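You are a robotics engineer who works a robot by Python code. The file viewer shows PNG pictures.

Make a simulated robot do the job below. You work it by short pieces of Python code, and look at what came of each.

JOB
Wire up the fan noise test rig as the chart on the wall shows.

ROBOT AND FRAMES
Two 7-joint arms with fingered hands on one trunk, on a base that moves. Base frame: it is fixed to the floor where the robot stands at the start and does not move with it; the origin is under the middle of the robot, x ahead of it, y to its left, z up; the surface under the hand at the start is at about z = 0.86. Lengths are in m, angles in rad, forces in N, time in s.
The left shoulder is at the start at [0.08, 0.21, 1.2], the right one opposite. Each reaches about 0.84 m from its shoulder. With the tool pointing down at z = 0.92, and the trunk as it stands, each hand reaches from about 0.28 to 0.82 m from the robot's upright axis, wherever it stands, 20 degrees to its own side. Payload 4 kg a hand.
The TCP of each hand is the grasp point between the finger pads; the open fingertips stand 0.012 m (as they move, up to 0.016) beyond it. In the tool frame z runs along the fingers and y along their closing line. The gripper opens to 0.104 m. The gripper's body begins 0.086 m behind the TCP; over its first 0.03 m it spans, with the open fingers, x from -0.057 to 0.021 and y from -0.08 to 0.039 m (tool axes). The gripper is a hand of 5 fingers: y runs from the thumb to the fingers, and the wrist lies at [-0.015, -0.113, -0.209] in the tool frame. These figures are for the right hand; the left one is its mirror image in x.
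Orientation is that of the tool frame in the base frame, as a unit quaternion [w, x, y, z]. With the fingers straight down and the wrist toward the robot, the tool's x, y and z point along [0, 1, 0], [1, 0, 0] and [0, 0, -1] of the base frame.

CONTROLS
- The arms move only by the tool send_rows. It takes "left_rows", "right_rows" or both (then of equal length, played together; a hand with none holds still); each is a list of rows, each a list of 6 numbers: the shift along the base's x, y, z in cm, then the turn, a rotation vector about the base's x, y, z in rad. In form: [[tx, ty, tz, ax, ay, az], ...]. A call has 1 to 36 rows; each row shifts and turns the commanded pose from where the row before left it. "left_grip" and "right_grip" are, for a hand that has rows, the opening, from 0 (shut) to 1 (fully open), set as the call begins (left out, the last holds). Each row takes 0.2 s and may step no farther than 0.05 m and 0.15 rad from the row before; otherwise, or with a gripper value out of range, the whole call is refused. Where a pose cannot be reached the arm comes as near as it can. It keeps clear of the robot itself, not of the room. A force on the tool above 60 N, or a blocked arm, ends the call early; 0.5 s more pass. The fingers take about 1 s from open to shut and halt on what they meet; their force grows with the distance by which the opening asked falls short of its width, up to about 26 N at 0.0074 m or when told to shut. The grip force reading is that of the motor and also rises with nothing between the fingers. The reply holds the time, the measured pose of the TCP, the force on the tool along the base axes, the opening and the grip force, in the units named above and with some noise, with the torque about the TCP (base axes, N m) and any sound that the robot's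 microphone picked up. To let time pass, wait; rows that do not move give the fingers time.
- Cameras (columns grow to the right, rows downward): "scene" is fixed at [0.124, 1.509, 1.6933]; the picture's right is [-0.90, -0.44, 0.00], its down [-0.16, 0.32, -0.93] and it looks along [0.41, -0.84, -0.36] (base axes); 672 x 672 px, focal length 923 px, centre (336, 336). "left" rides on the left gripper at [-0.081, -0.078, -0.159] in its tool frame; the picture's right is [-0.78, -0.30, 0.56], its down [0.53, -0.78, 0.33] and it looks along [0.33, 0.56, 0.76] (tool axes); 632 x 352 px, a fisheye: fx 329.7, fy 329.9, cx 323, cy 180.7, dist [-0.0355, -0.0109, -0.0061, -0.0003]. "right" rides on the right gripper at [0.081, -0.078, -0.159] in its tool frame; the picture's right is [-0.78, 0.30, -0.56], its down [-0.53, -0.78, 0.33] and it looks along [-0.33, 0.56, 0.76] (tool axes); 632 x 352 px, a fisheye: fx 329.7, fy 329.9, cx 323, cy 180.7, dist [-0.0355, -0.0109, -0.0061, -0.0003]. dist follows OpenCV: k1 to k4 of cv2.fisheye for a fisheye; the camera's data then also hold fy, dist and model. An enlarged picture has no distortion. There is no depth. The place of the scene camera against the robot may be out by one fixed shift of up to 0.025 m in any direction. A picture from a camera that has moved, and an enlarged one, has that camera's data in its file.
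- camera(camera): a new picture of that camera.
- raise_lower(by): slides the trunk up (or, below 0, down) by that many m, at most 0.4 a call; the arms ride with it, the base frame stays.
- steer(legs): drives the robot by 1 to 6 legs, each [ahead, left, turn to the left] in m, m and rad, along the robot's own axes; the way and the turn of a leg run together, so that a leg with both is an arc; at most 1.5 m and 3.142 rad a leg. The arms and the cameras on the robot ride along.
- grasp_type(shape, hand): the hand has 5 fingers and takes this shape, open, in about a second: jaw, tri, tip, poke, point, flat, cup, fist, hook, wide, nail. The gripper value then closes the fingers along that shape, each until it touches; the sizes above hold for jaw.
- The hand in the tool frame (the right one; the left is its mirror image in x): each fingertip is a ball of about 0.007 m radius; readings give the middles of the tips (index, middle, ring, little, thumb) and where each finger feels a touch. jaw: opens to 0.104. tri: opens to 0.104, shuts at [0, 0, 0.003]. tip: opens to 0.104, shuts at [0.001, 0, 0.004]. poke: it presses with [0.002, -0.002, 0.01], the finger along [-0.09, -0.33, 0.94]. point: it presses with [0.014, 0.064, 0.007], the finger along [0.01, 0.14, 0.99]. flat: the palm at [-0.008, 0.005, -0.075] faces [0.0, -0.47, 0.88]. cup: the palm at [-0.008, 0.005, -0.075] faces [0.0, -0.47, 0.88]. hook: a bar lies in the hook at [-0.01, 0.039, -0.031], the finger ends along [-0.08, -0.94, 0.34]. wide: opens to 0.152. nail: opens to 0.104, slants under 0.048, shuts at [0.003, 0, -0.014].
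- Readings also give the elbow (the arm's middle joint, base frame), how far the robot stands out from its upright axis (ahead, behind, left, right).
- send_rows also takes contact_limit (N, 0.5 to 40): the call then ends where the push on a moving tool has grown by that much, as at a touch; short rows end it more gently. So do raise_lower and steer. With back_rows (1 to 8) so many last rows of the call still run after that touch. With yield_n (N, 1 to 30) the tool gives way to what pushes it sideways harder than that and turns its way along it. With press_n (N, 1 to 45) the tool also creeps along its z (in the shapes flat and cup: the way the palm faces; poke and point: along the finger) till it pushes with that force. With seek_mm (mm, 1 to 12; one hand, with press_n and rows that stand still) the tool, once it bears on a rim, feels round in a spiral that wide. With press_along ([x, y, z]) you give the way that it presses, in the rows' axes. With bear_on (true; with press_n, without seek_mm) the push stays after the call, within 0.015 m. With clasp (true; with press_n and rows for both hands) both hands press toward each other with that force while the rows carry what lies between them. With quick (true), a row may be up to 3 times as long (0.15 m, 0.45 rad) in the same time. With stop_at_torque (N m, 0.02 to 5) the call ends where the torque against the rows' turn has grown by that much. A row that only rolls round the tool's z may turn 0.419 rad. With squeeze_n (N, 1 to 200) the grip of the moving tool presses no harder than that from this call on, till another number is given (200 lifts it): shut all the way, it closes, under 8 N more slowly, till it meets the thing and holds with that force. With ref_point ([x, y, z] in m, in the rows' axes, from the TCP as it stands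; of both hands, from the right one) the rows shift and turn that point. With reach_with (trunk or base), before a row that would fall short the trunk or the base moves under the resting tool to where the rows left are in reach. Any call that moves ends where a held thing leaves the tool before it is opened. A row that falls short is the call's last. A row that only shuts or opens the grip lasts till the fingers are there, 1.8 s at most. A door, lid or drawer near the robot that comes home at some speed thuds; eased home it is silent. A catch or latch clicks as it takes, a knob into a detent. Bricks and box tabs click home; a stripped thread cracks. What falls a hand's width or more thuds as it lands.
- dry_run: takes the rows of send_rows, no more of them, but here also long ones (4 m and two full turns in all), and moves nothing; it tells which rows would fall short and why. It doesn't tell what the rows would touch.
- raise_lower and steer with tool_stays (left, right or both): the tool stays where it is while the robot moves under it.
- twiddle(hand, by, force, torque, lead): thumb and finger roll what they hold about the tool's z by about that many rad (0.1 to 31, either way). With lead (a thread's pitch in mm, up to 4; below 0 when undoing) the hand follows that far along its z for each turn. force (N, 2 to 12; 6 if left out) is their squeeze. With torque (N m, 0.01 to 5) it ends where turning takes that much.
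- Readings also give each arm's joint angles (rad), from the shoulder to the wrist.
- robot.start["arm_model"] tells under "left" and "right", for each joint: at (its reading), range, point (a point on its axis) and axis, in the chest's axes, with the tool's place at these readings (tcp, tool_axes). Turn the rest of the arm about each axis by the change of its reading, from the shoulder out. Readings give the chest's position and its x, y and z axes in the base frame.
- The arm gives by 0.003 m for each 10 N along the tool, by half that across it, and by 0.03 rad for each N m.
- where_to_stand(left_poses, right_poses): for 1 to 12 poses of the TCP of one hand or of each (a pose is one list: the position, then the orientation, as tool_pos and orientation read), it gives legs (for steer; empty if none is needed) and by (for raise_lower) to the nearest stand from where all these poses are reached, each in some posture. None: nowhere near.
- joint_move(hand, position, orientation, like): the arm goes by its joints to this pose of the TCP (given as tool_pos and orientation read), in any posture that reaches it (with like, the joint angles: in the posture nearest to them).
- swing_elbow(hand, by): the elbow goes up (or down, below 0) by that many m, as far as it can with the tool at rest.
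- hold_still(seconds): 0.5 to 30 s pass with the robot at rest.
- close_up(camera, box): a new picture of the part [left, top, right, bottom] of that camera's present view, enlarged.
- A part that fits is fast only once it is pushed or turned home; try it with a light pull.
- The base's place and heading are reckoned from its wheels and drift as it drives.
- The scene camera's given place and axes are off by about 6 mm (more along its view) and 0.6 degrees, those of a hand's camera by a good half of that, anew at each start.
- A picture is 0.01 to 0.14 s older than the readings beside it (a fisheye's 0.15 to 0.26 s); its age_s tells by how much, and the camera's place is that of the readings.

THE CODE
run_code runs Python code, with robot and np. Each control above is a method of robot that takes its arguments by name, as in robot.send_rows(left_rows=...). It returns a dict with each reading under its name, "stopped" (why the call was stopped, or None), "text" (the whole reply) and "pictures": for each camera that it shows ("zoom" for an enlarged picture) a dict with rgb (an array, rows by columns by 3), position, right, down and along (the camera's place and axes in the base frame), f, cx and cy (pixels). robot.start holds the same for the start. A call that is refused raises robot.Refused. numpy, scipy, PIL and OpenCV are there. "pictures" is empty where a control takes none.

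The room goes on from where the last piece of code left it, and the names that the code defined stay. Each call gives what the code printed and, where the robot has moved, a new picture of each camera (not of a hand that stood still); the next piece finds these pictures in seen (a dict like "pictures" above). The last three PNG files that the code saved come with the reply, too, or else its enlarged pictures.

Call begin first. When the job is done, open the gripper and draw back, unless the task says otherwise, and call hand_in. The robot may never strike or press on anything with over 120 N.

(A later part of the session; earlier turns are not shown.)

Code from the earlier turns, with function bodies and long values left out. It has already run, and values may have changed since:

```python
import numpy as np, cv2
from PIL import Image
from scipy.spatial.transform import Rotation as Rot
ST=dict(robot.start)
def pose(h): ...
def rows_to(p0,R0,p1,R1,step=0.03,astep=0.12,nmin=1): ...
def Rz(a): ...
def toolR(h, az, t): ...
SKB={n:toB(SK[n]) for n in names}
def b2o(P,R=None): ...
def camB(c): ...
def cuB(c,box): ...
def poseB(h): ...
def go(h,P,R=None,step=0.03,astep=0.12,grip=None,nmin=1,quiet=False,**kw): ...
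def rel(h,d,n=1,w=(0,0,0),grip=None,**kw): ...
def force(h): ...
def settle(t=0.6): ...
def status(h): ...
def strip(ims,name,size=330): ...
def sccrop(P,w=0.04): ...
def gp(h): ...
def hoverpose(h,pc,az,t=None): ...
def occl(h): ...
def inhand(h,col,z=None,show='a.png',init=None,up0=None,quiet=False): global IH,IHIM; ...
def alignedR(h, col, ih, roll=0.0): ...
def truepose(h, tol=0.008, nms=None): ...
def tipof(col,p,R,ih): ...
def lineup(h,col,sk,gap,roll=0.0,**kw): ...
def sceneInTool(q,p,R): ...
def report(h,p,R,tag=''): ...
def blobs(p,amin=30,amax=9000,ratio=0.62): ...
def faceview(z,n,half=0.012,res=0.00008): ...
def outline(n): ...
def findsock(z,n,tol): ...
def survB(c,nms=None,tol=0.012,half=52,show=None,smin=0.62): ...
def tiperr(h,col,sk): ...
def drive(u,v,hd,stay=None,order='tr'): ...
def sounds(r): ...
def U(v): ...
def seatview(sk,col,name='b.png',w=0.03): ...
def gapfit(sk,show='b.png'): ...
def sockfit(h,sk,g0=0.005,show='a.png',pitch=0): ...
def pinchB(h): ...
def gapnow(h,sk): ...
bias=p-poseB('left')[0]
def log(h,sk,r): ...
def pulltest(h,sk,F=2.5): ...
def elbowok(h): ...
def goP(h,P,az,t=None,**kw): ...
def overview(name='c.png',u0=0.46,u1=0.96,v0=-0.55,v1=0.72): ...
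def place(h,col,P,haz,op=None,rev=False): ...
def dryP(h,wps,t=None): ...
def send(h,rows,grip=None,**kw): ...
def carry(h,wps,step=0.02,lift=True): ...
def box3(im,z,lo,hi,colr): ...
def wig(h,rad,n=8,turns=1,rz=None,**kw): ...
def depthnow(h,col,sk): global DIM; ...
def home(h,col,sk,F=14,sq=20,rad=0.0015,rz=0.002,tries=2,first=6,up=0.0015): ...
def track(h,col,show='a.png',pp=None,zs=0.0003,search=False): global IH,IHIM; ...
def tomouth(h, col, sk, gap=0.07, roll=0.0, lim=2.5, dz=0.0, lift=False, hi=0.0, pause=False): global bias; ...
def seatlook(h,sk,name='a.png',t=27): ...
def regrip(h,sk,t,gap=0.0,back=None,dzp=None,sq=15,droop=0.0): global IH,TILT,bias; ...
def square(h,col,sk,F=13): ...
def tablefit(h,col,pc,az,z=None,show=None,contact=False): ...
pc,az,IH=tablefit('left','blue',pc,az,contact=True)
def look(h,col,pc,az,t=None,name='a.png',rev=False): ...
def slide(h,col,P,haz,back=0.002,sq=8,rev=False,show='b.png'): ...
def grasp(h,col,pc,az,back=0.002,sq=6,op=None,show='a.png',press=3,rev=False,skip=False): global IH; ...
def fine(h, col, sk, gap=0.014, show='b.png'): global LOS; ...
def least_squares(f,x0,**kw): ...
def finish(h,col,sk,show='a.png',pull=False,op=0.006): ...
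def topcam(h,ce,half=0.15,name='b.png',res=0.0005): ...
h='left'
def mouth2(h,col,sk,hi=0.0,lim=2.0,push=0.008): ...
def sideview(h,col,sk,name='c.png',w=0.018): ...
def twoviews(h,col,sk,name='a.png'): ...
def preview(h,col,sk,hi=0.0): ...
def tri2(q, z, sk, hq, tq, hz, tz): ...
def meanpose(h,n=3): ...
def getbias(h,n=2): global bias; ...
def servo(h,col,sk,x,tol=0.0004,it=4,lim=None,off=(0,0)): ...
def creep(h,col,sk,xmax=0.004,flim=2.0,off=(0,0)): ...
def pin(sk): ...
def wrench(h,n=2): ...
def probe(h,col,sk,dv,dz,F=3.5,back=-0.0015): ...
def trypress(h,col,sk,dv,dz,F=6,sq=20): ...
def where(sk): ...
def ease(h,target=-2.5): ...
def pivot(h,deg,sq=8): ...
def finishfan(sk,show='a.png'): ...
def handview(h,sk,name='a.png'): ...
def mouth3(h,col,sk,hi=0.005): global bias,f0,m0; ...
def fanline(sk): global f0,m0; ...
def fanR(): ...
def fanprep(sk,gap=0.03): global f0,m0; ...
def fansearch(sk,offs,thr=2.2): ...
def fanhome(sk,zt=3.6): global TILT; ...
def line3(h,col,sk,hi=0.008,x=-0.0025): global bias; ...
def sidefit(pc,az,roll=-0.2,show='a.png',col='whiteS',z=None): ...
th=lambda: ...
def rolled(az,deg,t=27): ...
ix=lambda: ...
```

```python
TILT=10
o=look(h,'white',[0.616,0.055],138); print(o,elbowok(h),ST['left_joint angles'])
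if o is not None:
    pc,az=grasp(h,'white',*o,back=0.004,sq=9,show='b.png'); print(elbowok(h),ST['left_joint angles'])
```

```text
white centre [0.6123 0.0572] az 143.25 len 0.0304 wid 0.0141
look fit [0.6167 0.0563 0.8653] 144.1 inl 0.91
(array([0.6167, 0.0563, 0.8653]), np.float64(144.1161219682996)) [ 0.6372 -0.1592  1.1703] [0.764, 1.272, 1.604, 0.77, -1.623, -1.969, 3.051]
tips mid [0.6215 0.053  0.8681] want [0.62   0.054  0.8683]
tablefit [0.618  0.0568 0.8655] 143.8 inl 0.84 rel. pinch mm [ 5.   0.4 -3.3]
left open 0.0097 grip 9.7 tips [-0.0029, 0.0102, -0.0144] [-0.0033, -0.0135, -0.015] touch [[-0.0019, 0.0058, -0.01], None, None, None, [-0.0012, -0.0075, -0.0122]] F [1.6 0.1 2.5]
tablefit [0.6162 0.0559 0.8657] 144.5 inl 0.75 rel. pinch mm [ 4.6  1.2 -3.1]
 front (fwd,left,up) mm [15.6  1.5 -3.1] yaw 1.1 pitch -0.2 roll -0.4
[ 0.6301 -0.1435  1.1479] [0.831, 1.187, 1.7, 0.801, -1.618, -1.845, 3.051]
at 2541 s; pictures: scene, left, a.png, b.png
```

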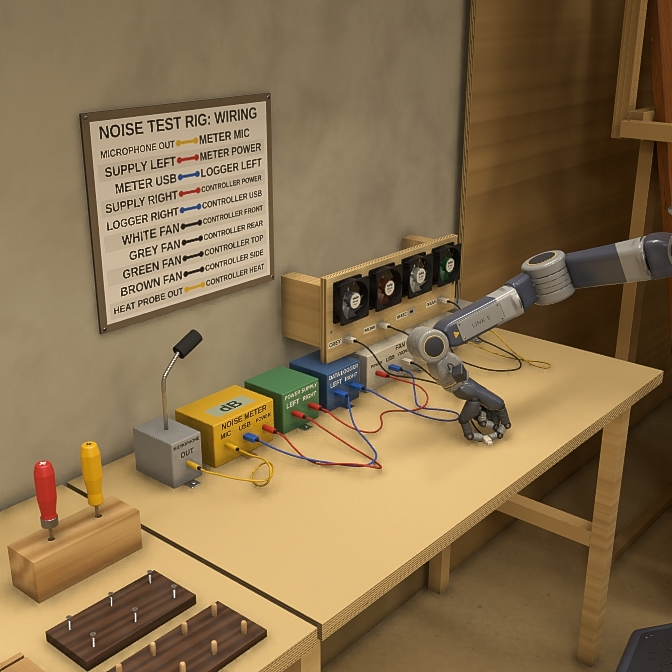

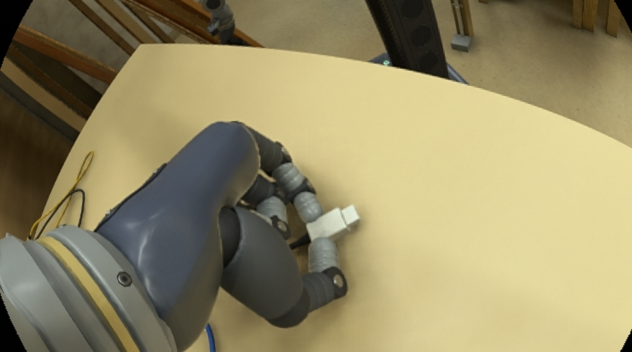

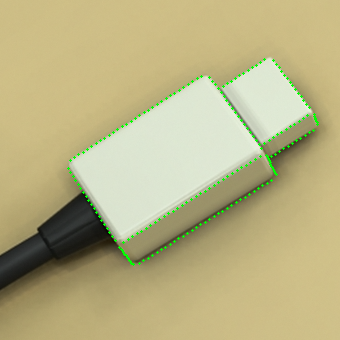

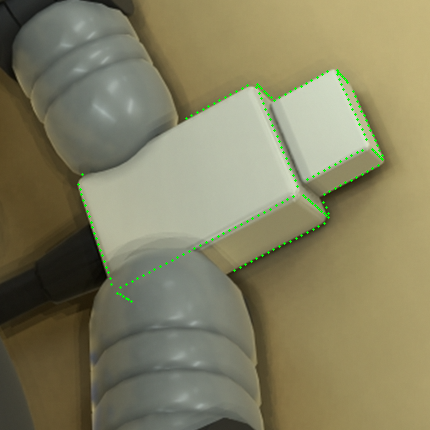

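```python
rel(h,[0,0,0.005],n=2); zz=pinchB(h)[2]
goP(h,[0.63,0.075,zz],120,step=0.01); goP(h,[0.65,0.10,zz],92,step=0.01); settle(0.5); status(h); print(elbowok(h),ST['left_joint angles'])
dryP(h,[([0.65,0.10,0.868],105)],t=27); dryP(h,[([0.65,0.10,0.868],118)],t=27)
z=cuB('scene',[380,320,560,470]); Image.fromarray(z['rgb']).save('b.png')
```

```text
left open 0.0091 grip 4.2 tips [-0.0032, 0.011, -0.0126] [-0.0033, -0.0135, -0.015] touch [[-0.0031, 0.0058, -0.0121], None, None, None, [-0.0022, -0.0078, -0.0135]] F [-0.5 -0.2  0.2]
[ 0.6184 -0.1904  1.124 ] [0.665, 1.103, 1.511, 0.826, -1.78, -1.632, 2.377]
2 every row is in reach
2 every row is in reach
at 2545 s; pictures: scene, left, b.png
```

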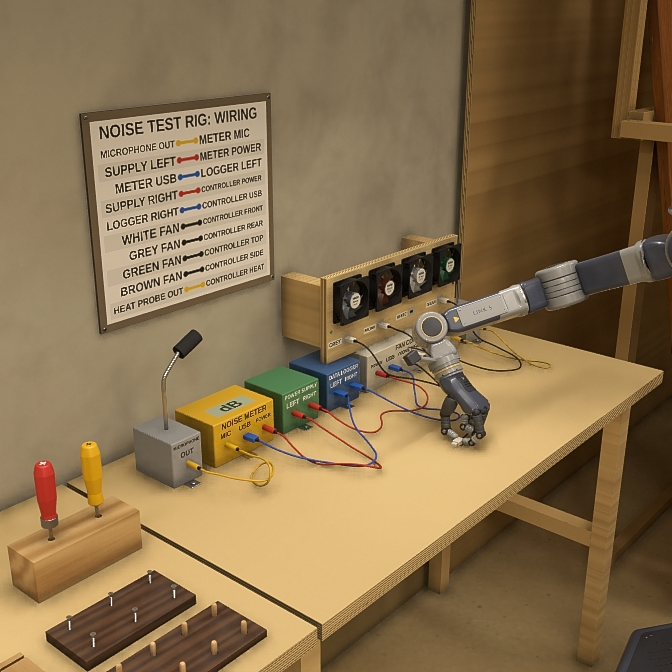

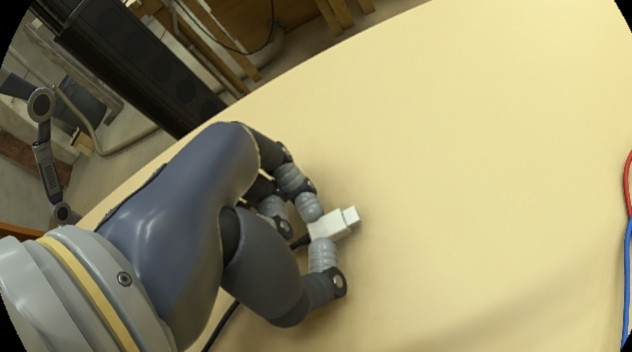

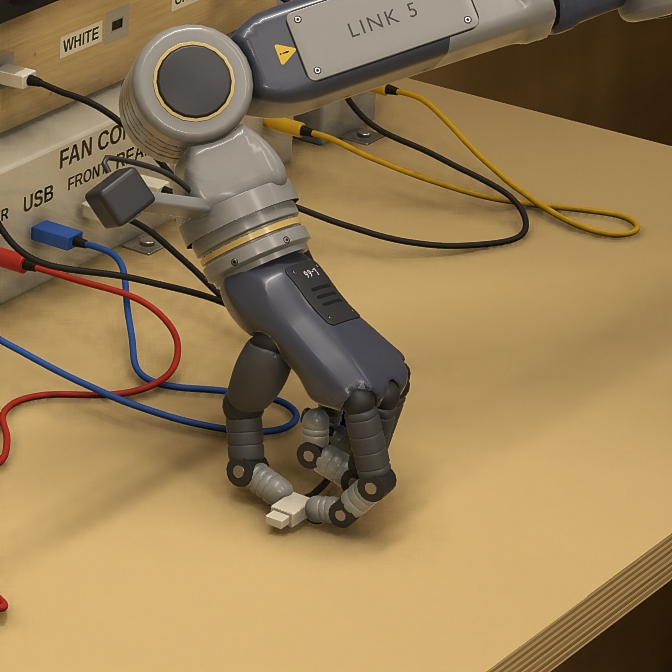

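```python
rel(h,[0,0,-0.0045],n=3); rel(h,[0,0,0],n=5,grip=0.0238/0.104); settle(0.7)
P=pinchB(h); rel(h,[0,0,0.02],n=3); TILT=27
go(h,*hoverpose(h,np.array([P[0],P[1]+0.004,0.8655]),100),grip=0.22); settle(0.7); print(elbowok(h),ST['left_joint angles'])
o=look(h,'white',[P[0],P[1]+0.004],100); print(o)
```

```text
[ 0.6191 -0.2376  1.1268] [0.476, 1.124, 1.433, 0.902, -1.848, -1.735, 2.69]
white centre [0.6442 0.1083] az 116.25 len 0.0302 wid 0.0141
look fit [0.6477 0.1044 0.8652] 116.9 inl 0.85
(array([0.6477, 0.1044, 0.8652]), np.float64(116.8575616746642))
at 2553 s; pictures: scene, left, a.png
```

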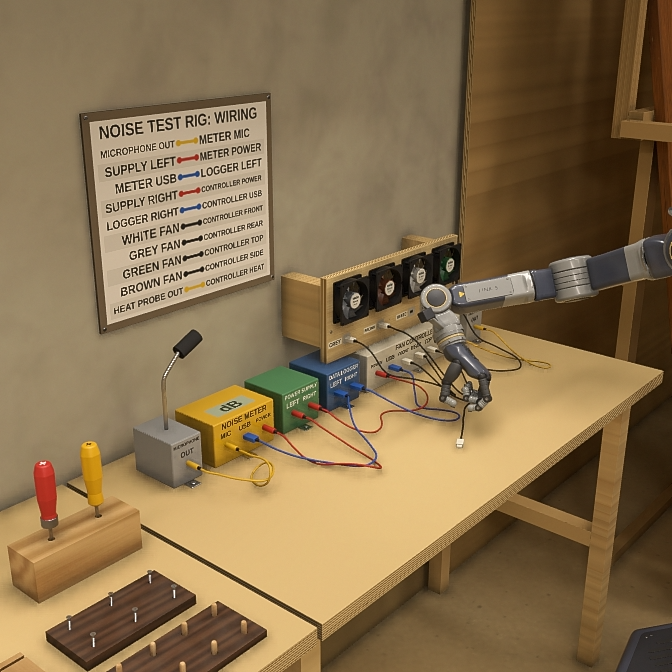

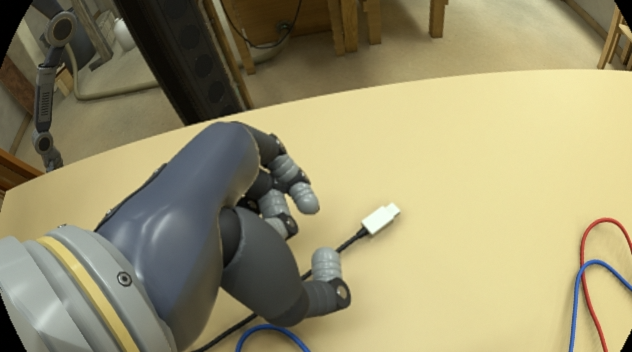

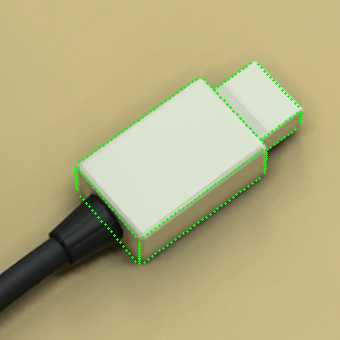

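```python
dryP(h,[([0.6477,0.1044,0.90],117),([0.6477,0.1044,0.868],117)],t=27)
pc,az=grasp(h,'white',*o,back=0.0045,sq=10,show='b.png'); print(elbowok(h),ST['left_joint angles'])
```

```text
2 every row is in reach
tips mid [0.649  0.1013 0.8676] want [0.6498 0.1004 0.8683]
tablefit [0.6481 0.1026 0.8655] 117.0 inl 0.84 rel. pinch mm [ 1.4  0.8 -4.2]
left open 0.0108 grip 9.2 tips [-0.003, 0.0106, -0.0145] [-0.003, -0.0139, -0.016] touch [[0.0, 0.0083, -0.0107], None, None, None, [-0.0014, -0.0073, -0.0117]] F [-1.4 -0.3  2.9]
tablefit [0.6488 0.1029 0.8656] 116.9 inl 0.79 rel. pinch mm [ 3.9  1.3 -3.2]
 front (fwd,left,up) mm [14.9  1.3 -3.2] yaw -0.0 pitch 0.1 roll -0.5
[ 0.6124 -0.1496  1.1091] [0.827, 1.066, 1.307, 0.508, -1.653, -1.815, 3.051]
at 2565 s; pictures: scene, left, b.png
```

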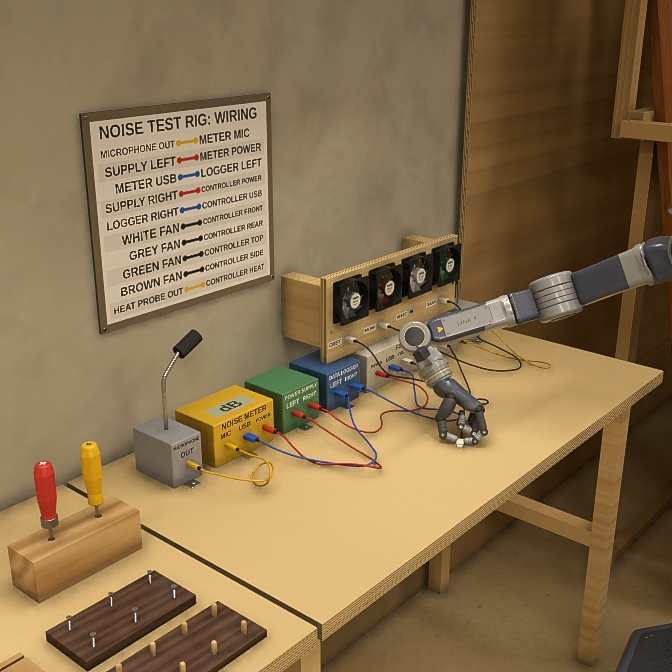

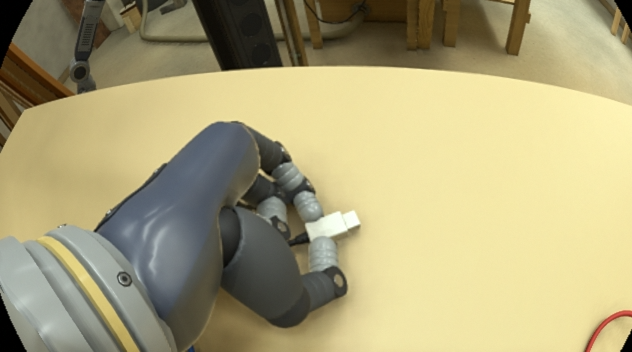

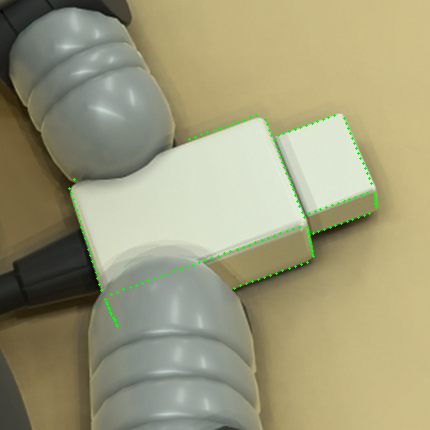

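```python
sk='WHITE'
dryP(h,[([0.65,0.07,0.93],95),([0.68,-0.03,0.99],45),([0.74,-0.15,1.0],5),([0.82,-0.1785,0.997],0),([0.968,-0.1785,0.997],0)])
ok=carry(h,[([0.65,0.07,0.93],95),([0.68,-0.03,0.99],45),([0.74,-0.15,1.0],5),([0.80,-0.1785,0.997],0)])
settle(0.5); status(h); print(elbowok(h)); track(h,'white',search=True,show='a.png')
z=cuB('scene',[370,250,570,450]); Image.fromarray(z['rgb']).save('b.png')
```

```text
11 every row is in reach
carried, opening 0.0101
left open 0.0101 grip 4.2 tips [-0.005, 0.0107, -0.0141] [-0.0041, -0.0143, -0.0146] touch [[-0.0019, 0.0061, -0.012], None, None, None, [-0.0029, -0.0078, -0.0149]] F [-0.2  0.4 -0.7]
[ 0.444  -0.3697  1.0371]
track inl 0.88 front (fwd,left,up) mm [15.8  1.2 -2.9] yaw 1.0 pitch 2.8 roll 0.4
at 2574 s; pictures: scene, left, a.png, b.png
```

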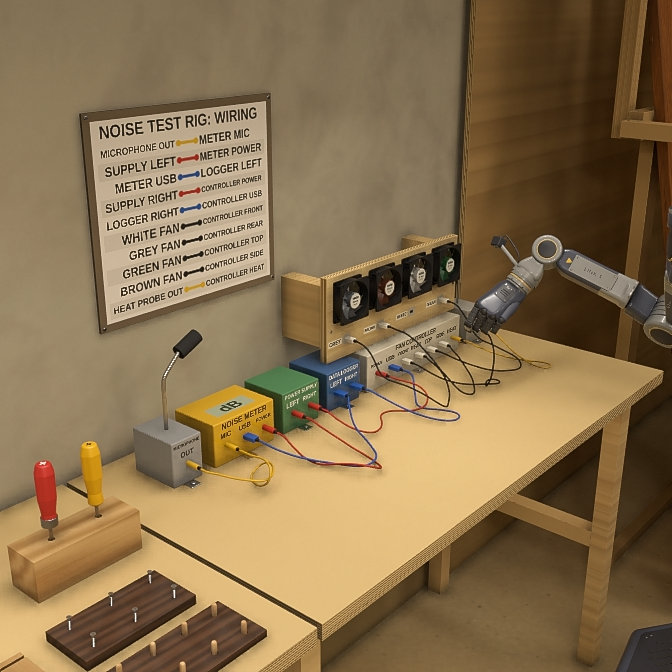

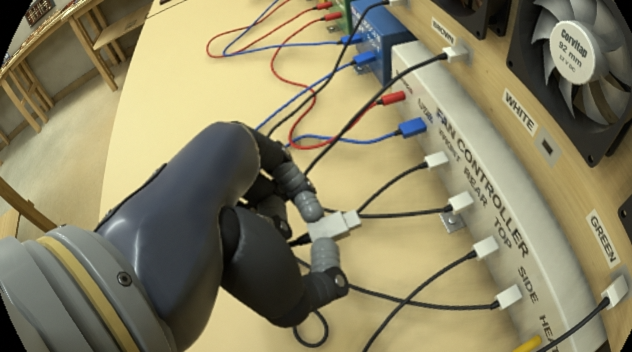

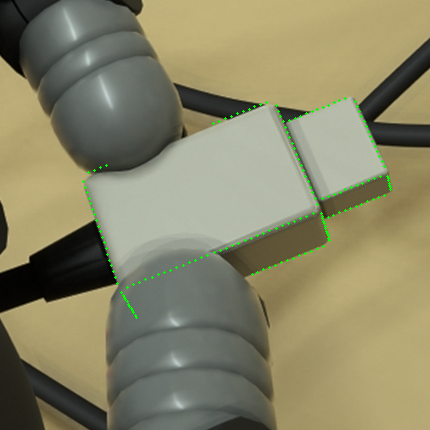

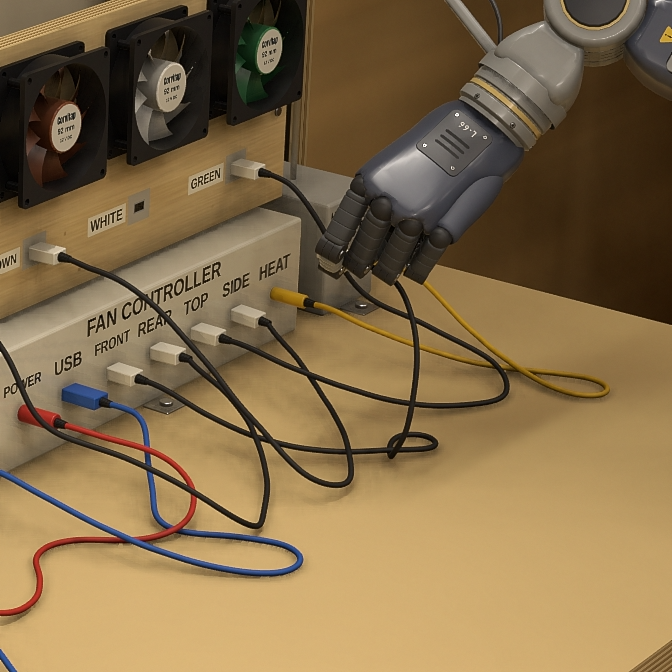

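```python
Rn=fanR(); go(h,SKB[sk]-[0.098,0,0]-tipof('white',np.zeros(3),Rn,IH),Rn,step=0.015); getbias(h,2)
ok=fansearch(sk,[(0.9,0.2)]); print(ok); where(sk); status(h)
```

```text
truepose ['WHITE'] shift mm [-1.1 -0.6 -0.1] vs tcp reading [-0.6  0.5 -0.2] maxres 0.01
truepose ['WHITE'] shift mm [-1.1 -0.6 -0.1] vs tcp reading [-0.7  0.6 -0.2] maxres 0.01
bias [-0.6  0.5 -0.2]
track inl 0.84 front (fwd,left,up) mm [15.3  0.8 -2.7] yaw -1.3 pitch 4.8 roll -1.7
servo 2 [-1.4 -0.4 -0.2]
try 0.9 0.2 touch [-1.9  3.7 -4.5] [-12.6   4.8  -6.3] -> tip [ 1.4 -0.7 -1.6] F [-6.3 -0.2 -0.3] depth0 -0.6 contact v -5.0 []
False
[-21.8  -0.7   1.3] [-6.4 -0.2 -0.4] contact v -5.5 z 2.3
left open 0.009 grip 17.8 tips [-0.0035, 0.0107, -0.0144] [-0.0027, -0.0131, -0.0154] touch [[-0.0008, 0.0059, -0.0107], None, None, None, [-0.0029, -0.0083, -0.0137]] F [-6.4  1.1 -0.5]
at 2587 s; pictures: scene, left, a.png
```

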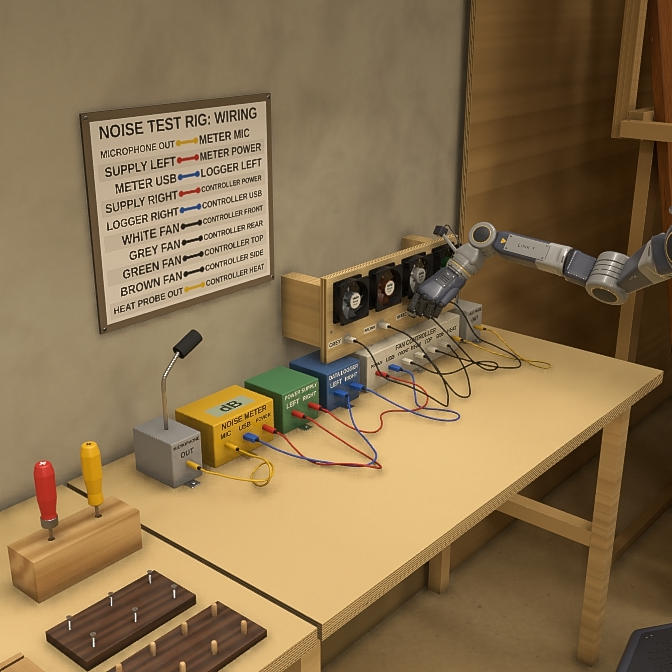

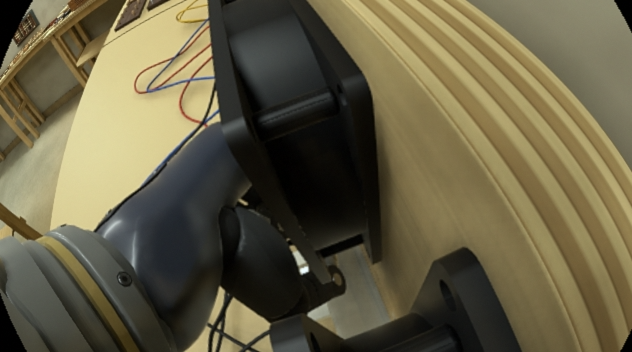

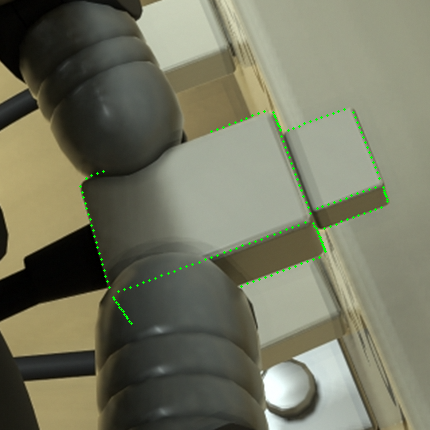

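```python
bias=bias+np.array([0.0012,0,0])
ok=fansearch(sk,[(2.2,-0.5)]); print(ok); where(sk); status(h)
```

```text
track inl 0.75 front (fwd,left,up) mm [14.1  1.7 -3.4] yaw 5.9 pitch 2.1 roll -4.8
servo 2 [-2.5  2.7  0.2]
try 2.2 -0.5 touch [1.4 1.7 0. ] [-3.  -0.1 -0.6] -> tip [3.2 2.3 0.9] F [-6.   0.9 -0.3] depth0 1.2 contact v -3.9 []
False
[-18.5  -1.1   4.6] [-6.1  0.9 -0.3] contact v 1.2 z -5.8
left open 0.0087 grip 18.4 tips [-0.0029, 0.0119, -0.014] [-0.0037, -0.014, -0.0151] touch [[-0.001, 0.0057, -0.0106], None, None, None, [-0.001, -0.0076, -0.011]] F [-6.5  0.6 -0.6]
at 2598 s; pictures: scene, left, a.png
```

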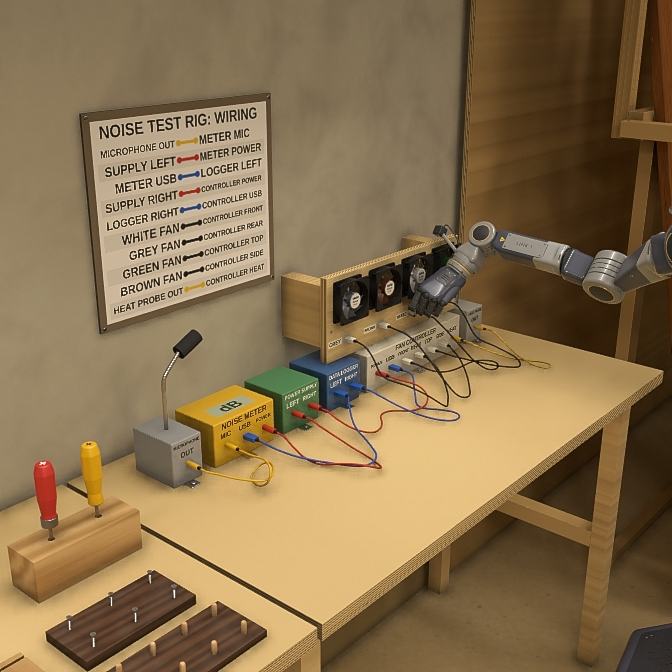

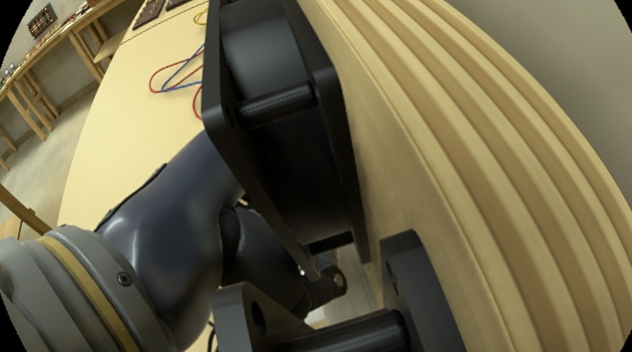

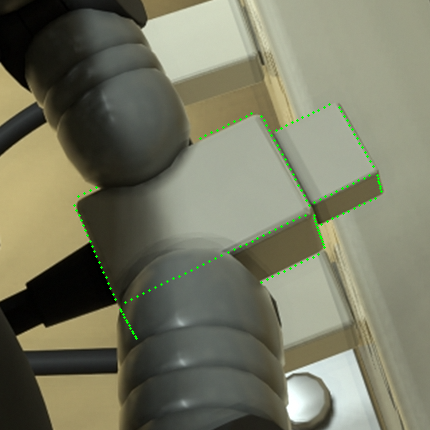

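```python
rel(h,[-0.008,0,0],n=2); fanprep(sk)
ok=fansearch(sk,[(1.0,0.0)]); print(ok); where(sk); where(sk); status(h)
```

```text
track inl 0.86 front (fwd,left,up) mm [13.6  1.3 -3.6] yaw 3.5 pitch 2.8 roll -4.6
track inl 0.89 front (fwd,left,up) mm [13.6  1.4 -3.7] yaw 3.4 pitch 2.7 roll -4.8
servo 2 [-3.5  1.8 -1.3]
try 1.0 0.0 touch [ 1.2  2.4 -1.8] [-0.9  0.1  0.2] -> tip [ 2.2  2.7 -0.5] F [-6.4  1.  -0.6] depth0 0.1 contact v -1.3 []
False
[-19.3   1.9   3.3] [-6.6  1.1 -0.6] contact v 3.1 z 11.2
[-19.7   0.1   3.7] [-6.5  1.2 -0.4] contact v -6.6 z 12.5
left open 0.0087 grip 18.0 tips [-0.0029, 0.0119, -0.014] [-0.0031, -0.0131, -0.0148] touch [[-0.002, 0.0055, -0.0119], None, None, None, [-0.0021, -0.0082, -0.0123]] F [-6.2  0.4  0. ]
at 2612 s; pictures: scene, left, a.png
```

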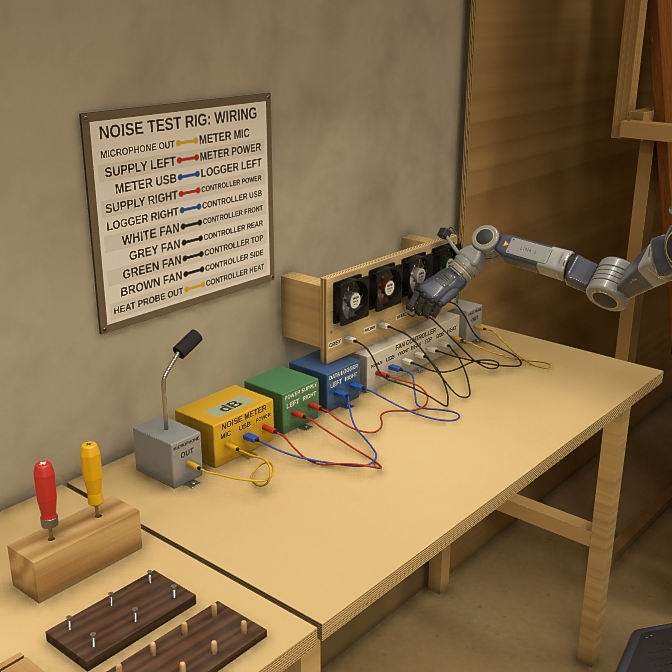

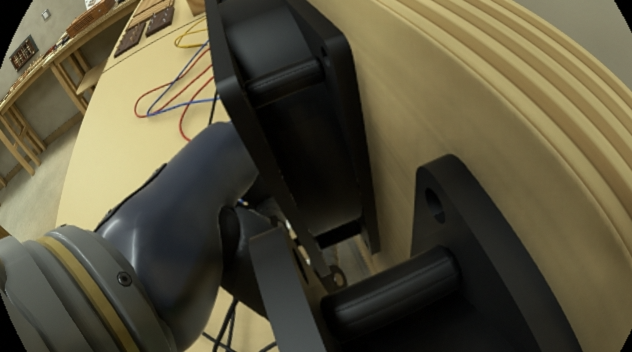

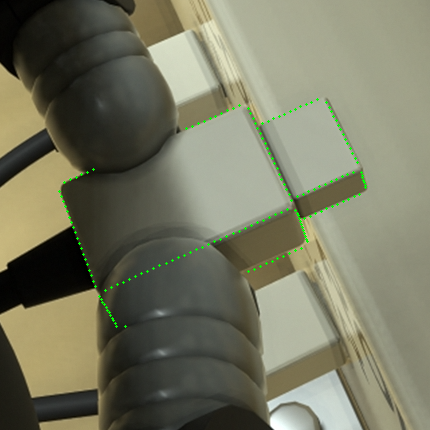

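```python
print(camB(h)['position'],ST[h+'_touch'])
a=sccrop(SKB[sk]+[-0.015,0.02,0.03],0.045); b=sccrop(camB(h)['position'],0.045)
rel(h,[-0.008,0,0],n=2); settle(0.5)
strip([a,b],'b.png',600)
```

```text
[ 0.9586 -0.2736  1.1622] [[-0.002, 0.0055, -0.0119], None, None, None, [-0.0021, -0.0082, -0.0123]]
at 2614 s; pictures: scene, left, b.png
```

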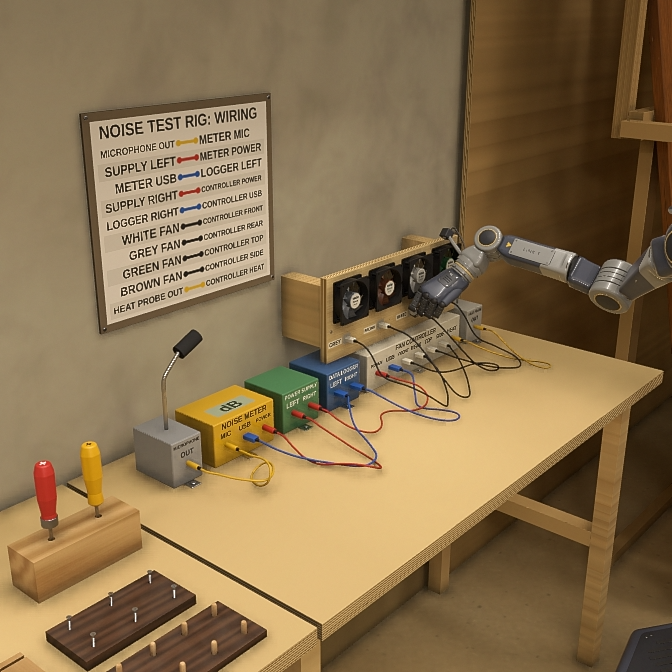

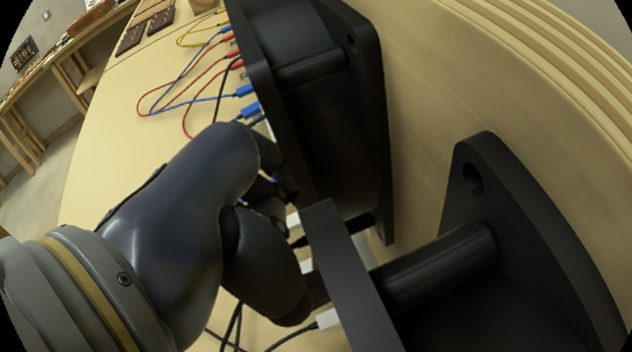

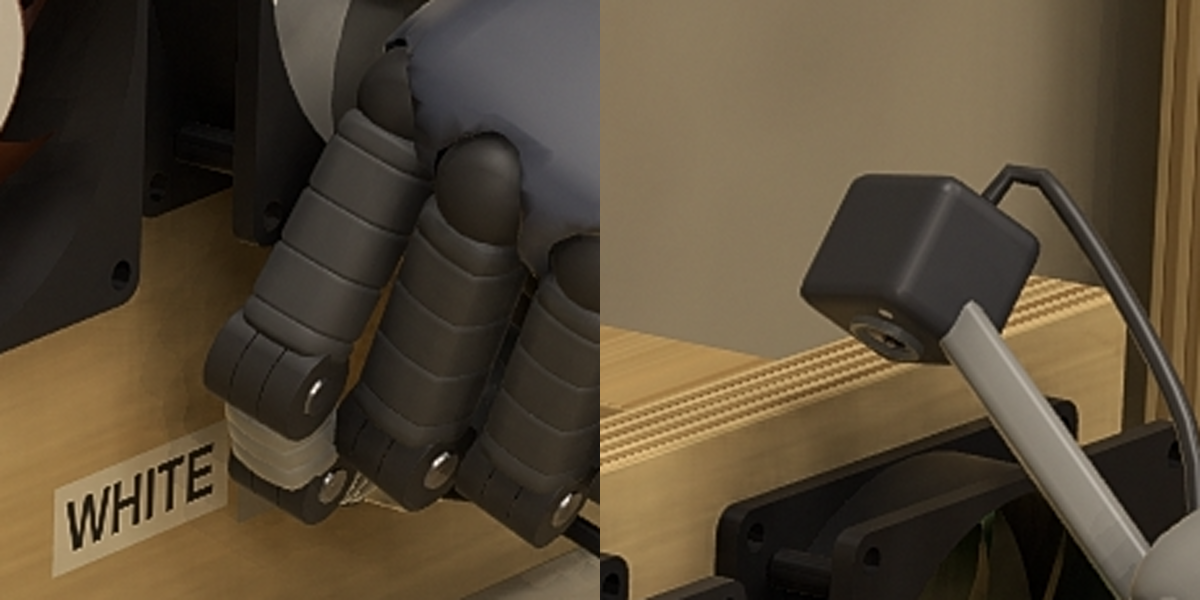

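```python
def fanR(ft=31):
    R0=toolR(h,0,ft); M=R0@IH[1]; yaw=np.arctan2(M[1,0],M[0,0]); roll=np.arcsin(M[2,1])
    return Rot.from_rotvec([-roll,0,0]).as_matrix()@Rz(-yaw)@R0
rel(h,[-0.02,0,0],n=2)
Rn=fanR(); go(h,SKB[sk]-[0.098,0,0]-tipof('white',np.zeros(3),Rn,IH),Rn,step=0.015); settle(0.5); track(h,'white',search=False,show='a.png',zs=0.0006,pp=0.1)
bs=[]
for k in range(5):
    settle(0.5); p,R=truepose(h); bs.append(p-poseB(h)[0])
print(np.round(np.array(bs)*1000,1))
es=[]
for k in range(8): settle(0.5); es.append(tiperr(h,'white',sk))
print(np.round(es,1))
```

```text
track inl 0.88 front (fwd,left,up) mm [13.7  1.4 -3.1] yaw 3.1 pitch 4.6 roll -5.1
truepose ['WHITE'] shift mm [-0.   1.1  0. ] vs tcp reading [ 0.  -0.8  0.2] maxres 0.01
truepose ['WHITE'] shift mm [-0.   1.1  0. ] vs tcp reading [ 0.  -0.8  0.3] maxres 0.01
truepose ['WHITE'] shift mm [0.  1.3 0. ] vs tcp reading [ 0.1 -0.6  0.2] maxres 0.01
truepose ['WHITE'] shift mm [0.  1.3 0. ] vs tcp reading [ 0.1 -0.6  0.2] maxres 0.01
truepose ['WHITE'] shift mm [0.  1.3 0. ] vs tcp reading [ 0.1 -0.6  0.2] maxres 0.01
[[ 0.  -0.8  0.2]
 [ 0.  -0.8  0.3]
 [ 0.1 -0.6  0.2]
 [ 0.1 -0.6  0.2]
 [ 0.1 -0.6  0.2]]
[[-95.9   1.6   1.2]
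 [-95.9   1.6   1.2]
 [-95.9   1.6   1.2]
 [-95.9   1.6   1.2]
 [-95.9   1.6   1.2]
 [-95.9   1.6   1.2]
 [-95.9   1.6   1.2]
 [-95.9   1.6   1.2]]
at 2623 s; pictures: scene, left, a.png
```

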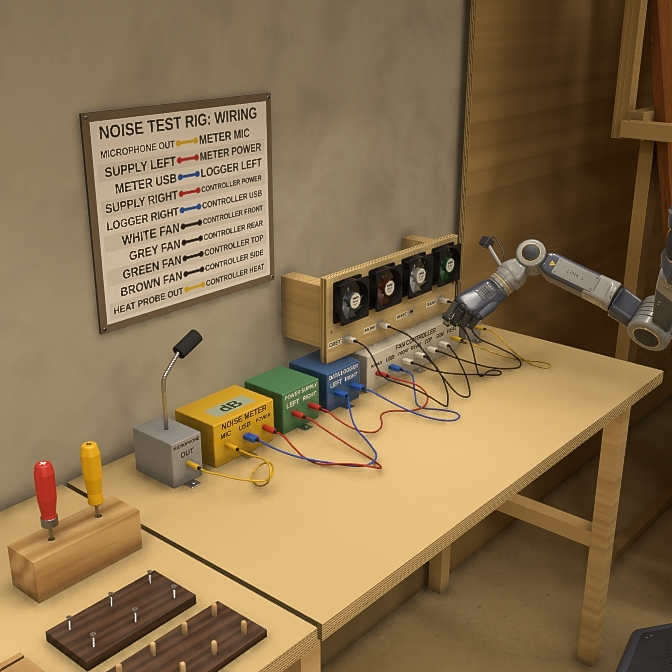

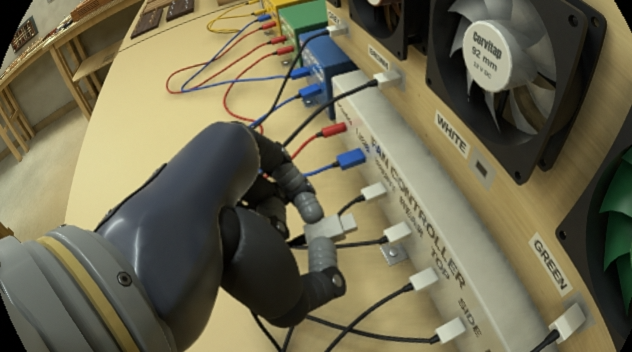

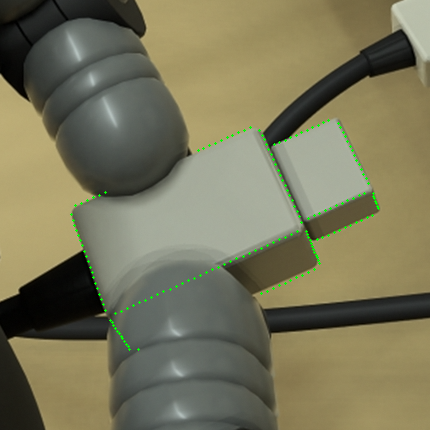

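```python
bs=[]
for k,d in enumerate([[-0.008,0,0],[-0.006,0.004,0],[0.003,-0.008,0],[0.005,0,0.004],[0.004,0.004,-0.008],[0.004,0,0.004],[0.004,0,0],[0.004,0,0]]):
    rel(h,d,n=1); settle(0.6); p,R=truepose(h); bs.append(p-poseB(h)[0])
bs=np.array(bs); print((bs.mean(0)*1000).round(1),(bs.std(0)*1000).round(1)); bias=bs.mean(0)
def lineavg(sk,off,x0=-0.016,n=6,dx=0.002):
    e=tiperr(h,'white',sk)/1000+bias; rel(h,[x0-e[0],0,0],n=max(1,int(abs(x0-e[0])/0.006))); es=[]
    for k in range(n):
        if k: rel(h,[dx,0,0],n=1)
        settle(0.5); es.append(tiperr(h,'white',sk)+bias*1000-[k*dx*1000,0,0])
    es=np.array(es); m=es.mean(0); print('line',m.round(1),es.std(0).round(1)); m[0]+=(n-1)*dx*1000
    rel(h,[0,(off[0]-m[1])/1000,(off[1]-m[2])/1000],n=1); return m[0]
fanprep(sk)
x=lineavg(sk,(0.8,0.0)); x=lineavg(sk,(0.8,0.0)); print(x,force(h))
```

```text
truepose ['WHITE'] shift mm [-2.5 -1.7 -0.2] vs tcp reading [-2.7 -1.8  2.2] maxres 0.03
truepose ['WHITE'] shift mm [-0.3  0.6  0. ] vs tcp reading [-0.  -0.8 -0.3] maxres 0.0
truepose ['WHITE'] shift mm [-1.3 -0.7 -0.1] vs tcp reading [-1.4 -1.  -0.6] maxres 0.02
truepose ['WHITE'] shift mm [-2.  -0.6 -0.1] vs tcp reading [-1.  -1.6  0.8] maxres 0.02
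truepose ['WHITE'] shift mm [-1.6 -0.2 -0.1] vs tcp reading [-1.7 -2.   1.2] maxres 0.01
truepose ['WHITE'] shift mm [-1.7 -0.2 -0.1] vs tcp reading [-0.5 -1.   0.5] maxres 0.01
truepose ['WHITE'] shift mm [-0.1  0.6  0. ] vs tcp reading [ 0.5 -0.7  0.8] maxres 0.01
truepose ['WHITE'] shift mm [-1.4  0.7 -0. ] vs tcp reading [-0.4 -1.2  1.2] maxres 0.01
[-0.9 -1.3  0.7] [0.9 0.5 0.8]
track inl 0.85 front (fwd,left,up) mm [13.3  0.7 -3.1] yaw 0.3 pitch 5.2 roll -5.3
line [-15.9  -1.8   0.6] [0.8 0.8 0.8]
line [-16.2   0.8   0.2] [0.6 0.7 0.4]
-6.245779147295053 [-0.3148 -0.3884  0.5   ]
at 2651 s; pictures: scene, left, a.png
```

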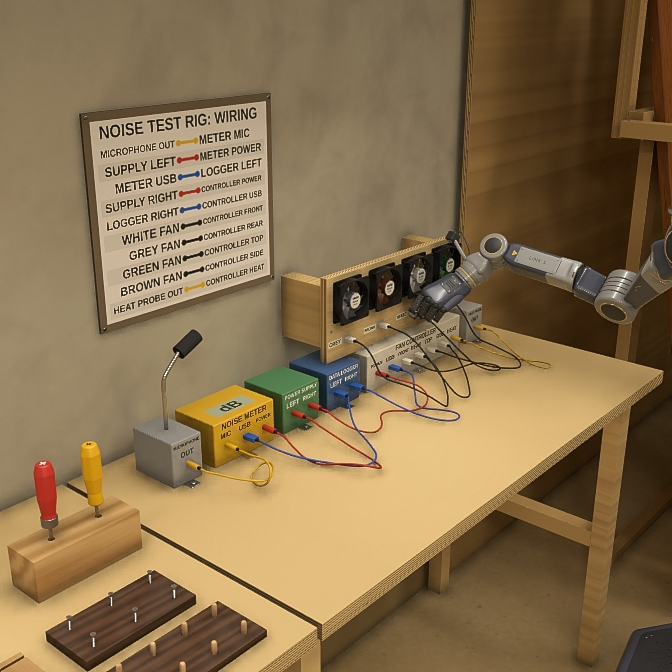

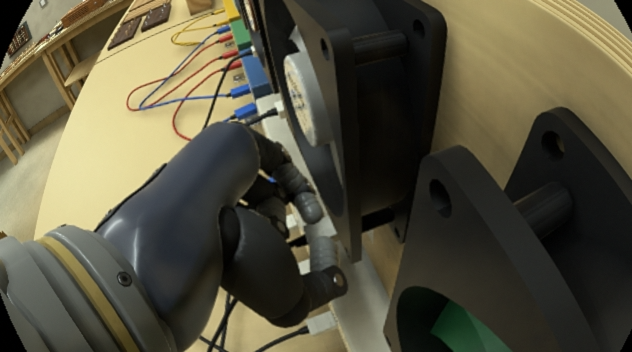

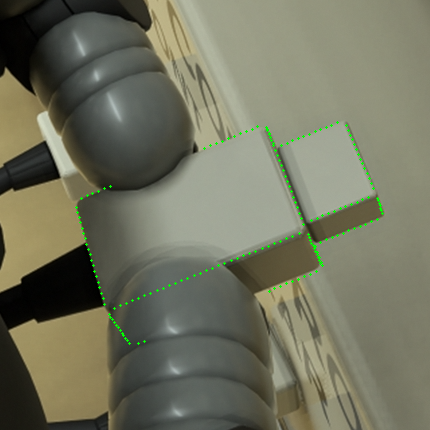

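```python
bias=np.array([0.0004,-0.0009,-0.0001])
rel(h,[0,-0.0005,0.0006],n=1,grip=0.0,squeeze_n=18)
f0,m0=wrench(h,2)
for k in range(7):
    rel(h,[0.0012,0,0],n=1); f=wrench(h,1)[0]-f0; print((tiperr(h,'white',sk)+bias*1000).round(1),f.round(1))
    if f[0]<-2: break
where(sk)
r=wig(h,0.0009,n=6,press_n=5,press_along=U([1,0,0]),grip=0.0,squeeze_n=18); f=wrench(h,1)[0]-f0; e=tiperr(h,'white',sk)+bias*1000; print(e.round(1),f.round(1),'depth0',e[0]+0.33*f[0]); where(sk); status(h)
```

```text
[-4.3 -0.8  0.3] [ 0.1 -0.3 -0.5]
[-3.4  0.1 -1.8] [ 0.  -0.3 -0.4]
[-2.9  0.8 -0.4] [ 0.3 -0.1  0.3]
[-1.3  1.9  0. ] [ 0.2 -0.5 -0.6]
[ 0.6  1.3 -0.6] [-1.5 -0.1 -0.4]
[-1.7  6.2 -4. ] [-4.8  1.  -1.8]
[-19.9   0.7   0.6] [-3.8 -0.6 -1.4] contact v -4.7 z -1.9
[ 1.3  1.3 -0.4] [-5.3 -1.9 -1.2] depth0 -0.45454744521724355
[-20.    1.6   0.5] [-5.3 -1.5 -1. ] contact v 5.0 z 0.1
left open 0.008 grip 18.4 tips [-0.0032, 0.0113, -0.0126] [-0.004, -0.0125, -0.0161] touch [[-0.0014, 0.0057, -0.0102], None, None, None, [-0.0008, -0.008, -0.0084]] F [-5.2 -1.7 -0.8]
at 2664 s; pictures: scene, left
```

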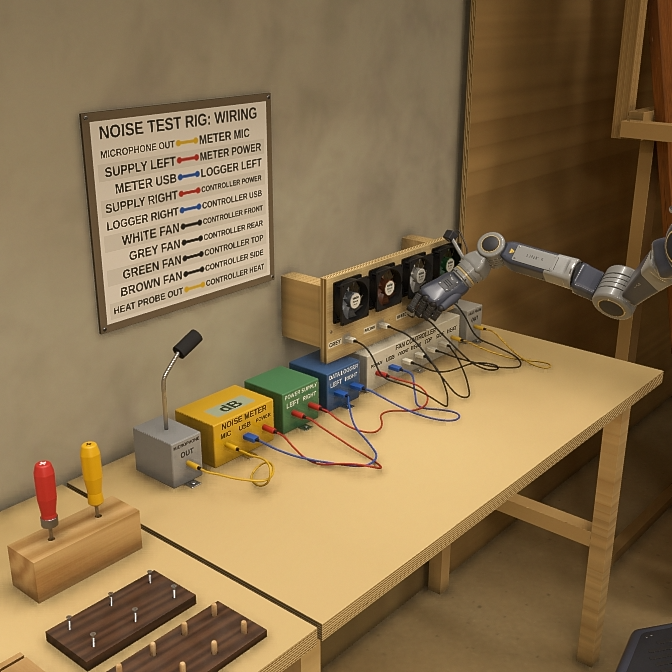

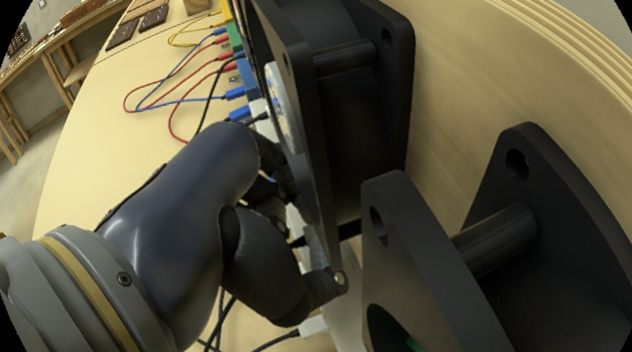

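```python
rel(h,[-0.004,0,0],n=2); settle(0.5); f0,m0=wrench(h,2); print('free',f0.round(1),pin(sk))
cur=np.array([0.0,0.0]); ADV=0.0036
def poke(off,back=True):
    global cur
    d=np.array(off,float)-cur; cur=np.array(off,float)
    rel(h,[0,d[0]/1000,d[1]/1000],n=1); rel(h,[ADV,0,0],n=3)
    f=wrench(h,2)[0]-f0; print(off,'F',f.round(1),'tip',(tiperr(h,'white',sk)+bias*1000).round(1))
    if back: rel(h,[-ADV,0,0],n=2)
    return f
for off in [(0,0),(0,1.3),(-1.3,1.3),(-1.3,0),(-2.6,0),(-2.6,1.3),(-1.3,2.6),(0,2.6),(1.3,1.3),(1.3,0)]:
    poke(off)
```

```text
free [-0.1 -0.1  0. ] [-20.5  -0.4   0.9]
(0, 0) F [-1.2 -0.  -0.2] tip [3.5 1.4 0.6]
(0, 1.3) F [-3.6 -0.1 -0.3] tip [2.8 0.7 2.8]
(-1.3, 1.3) F [-0.7  0.2 -0.3] tip [ 2.6 -2.   1.5]
(-1.3, 0) F [-1.4 -0.1 -0.2] tip [ 4.5 -0.1  0.7]
(-2.6, 0) F [-0.3  0.1  0.1] tip [ 3.8 -1.9 -0.9]
STOPPED: stopped in row 2 (left hand): the held thing left the tool; the commanded pose is now the measured one
(-2.6, 1.3) F [-0.1 -0.  -0. ] tip [ 3.8 -1.1  0.1]
(-1.3, 2.6) F [-0.   0.1  0.1] tip [2.8 0.4 2.4]
(0, 2.6) F [-0.   0.1 -0. ] tip [5.  1.1 1.9]
(1.3, 1.3) F [0.2 0.3 0. ] tip [ 4.7  1.6 -0.1]
(1.3, 0) F [0.2 0.2 0. ] tip [ 4.1  3.1 -0.7]
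at 2699 s; pictures: scene, left
```

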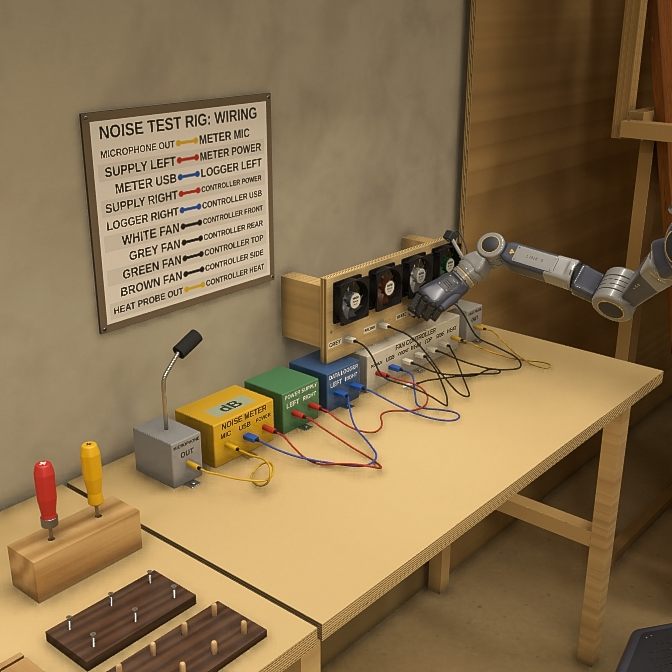

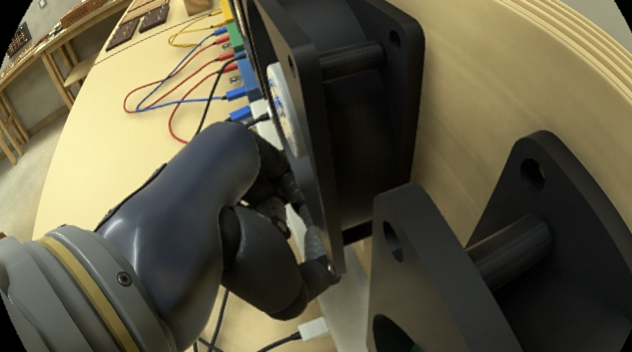

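```python
status(h)
rel(h,[-0.03,0,0.005],n=3); rel(h,[-0.07,0,0.02],n=4); goP(h,[0.76,-0.24,1.03],0,t=27); rel(h,[0,0,0],n=3,grip=0.22); settle(0.5)
z=cuB('scene',[370,280,540,450]); Image.fromarray(z['rgb']).save('b.png')
overview('c.png',v0=-0.55,v1=0.3)
```

```text
left open 0.0 grip 18.5 tips [-0.004, 0.0037, -0.0141] [-0.0023, -0.0069, -0.0165] touch None F [-1.  -0.2  0.2]
at 2705 s; pictures: scene, left, b.png, c.png
```

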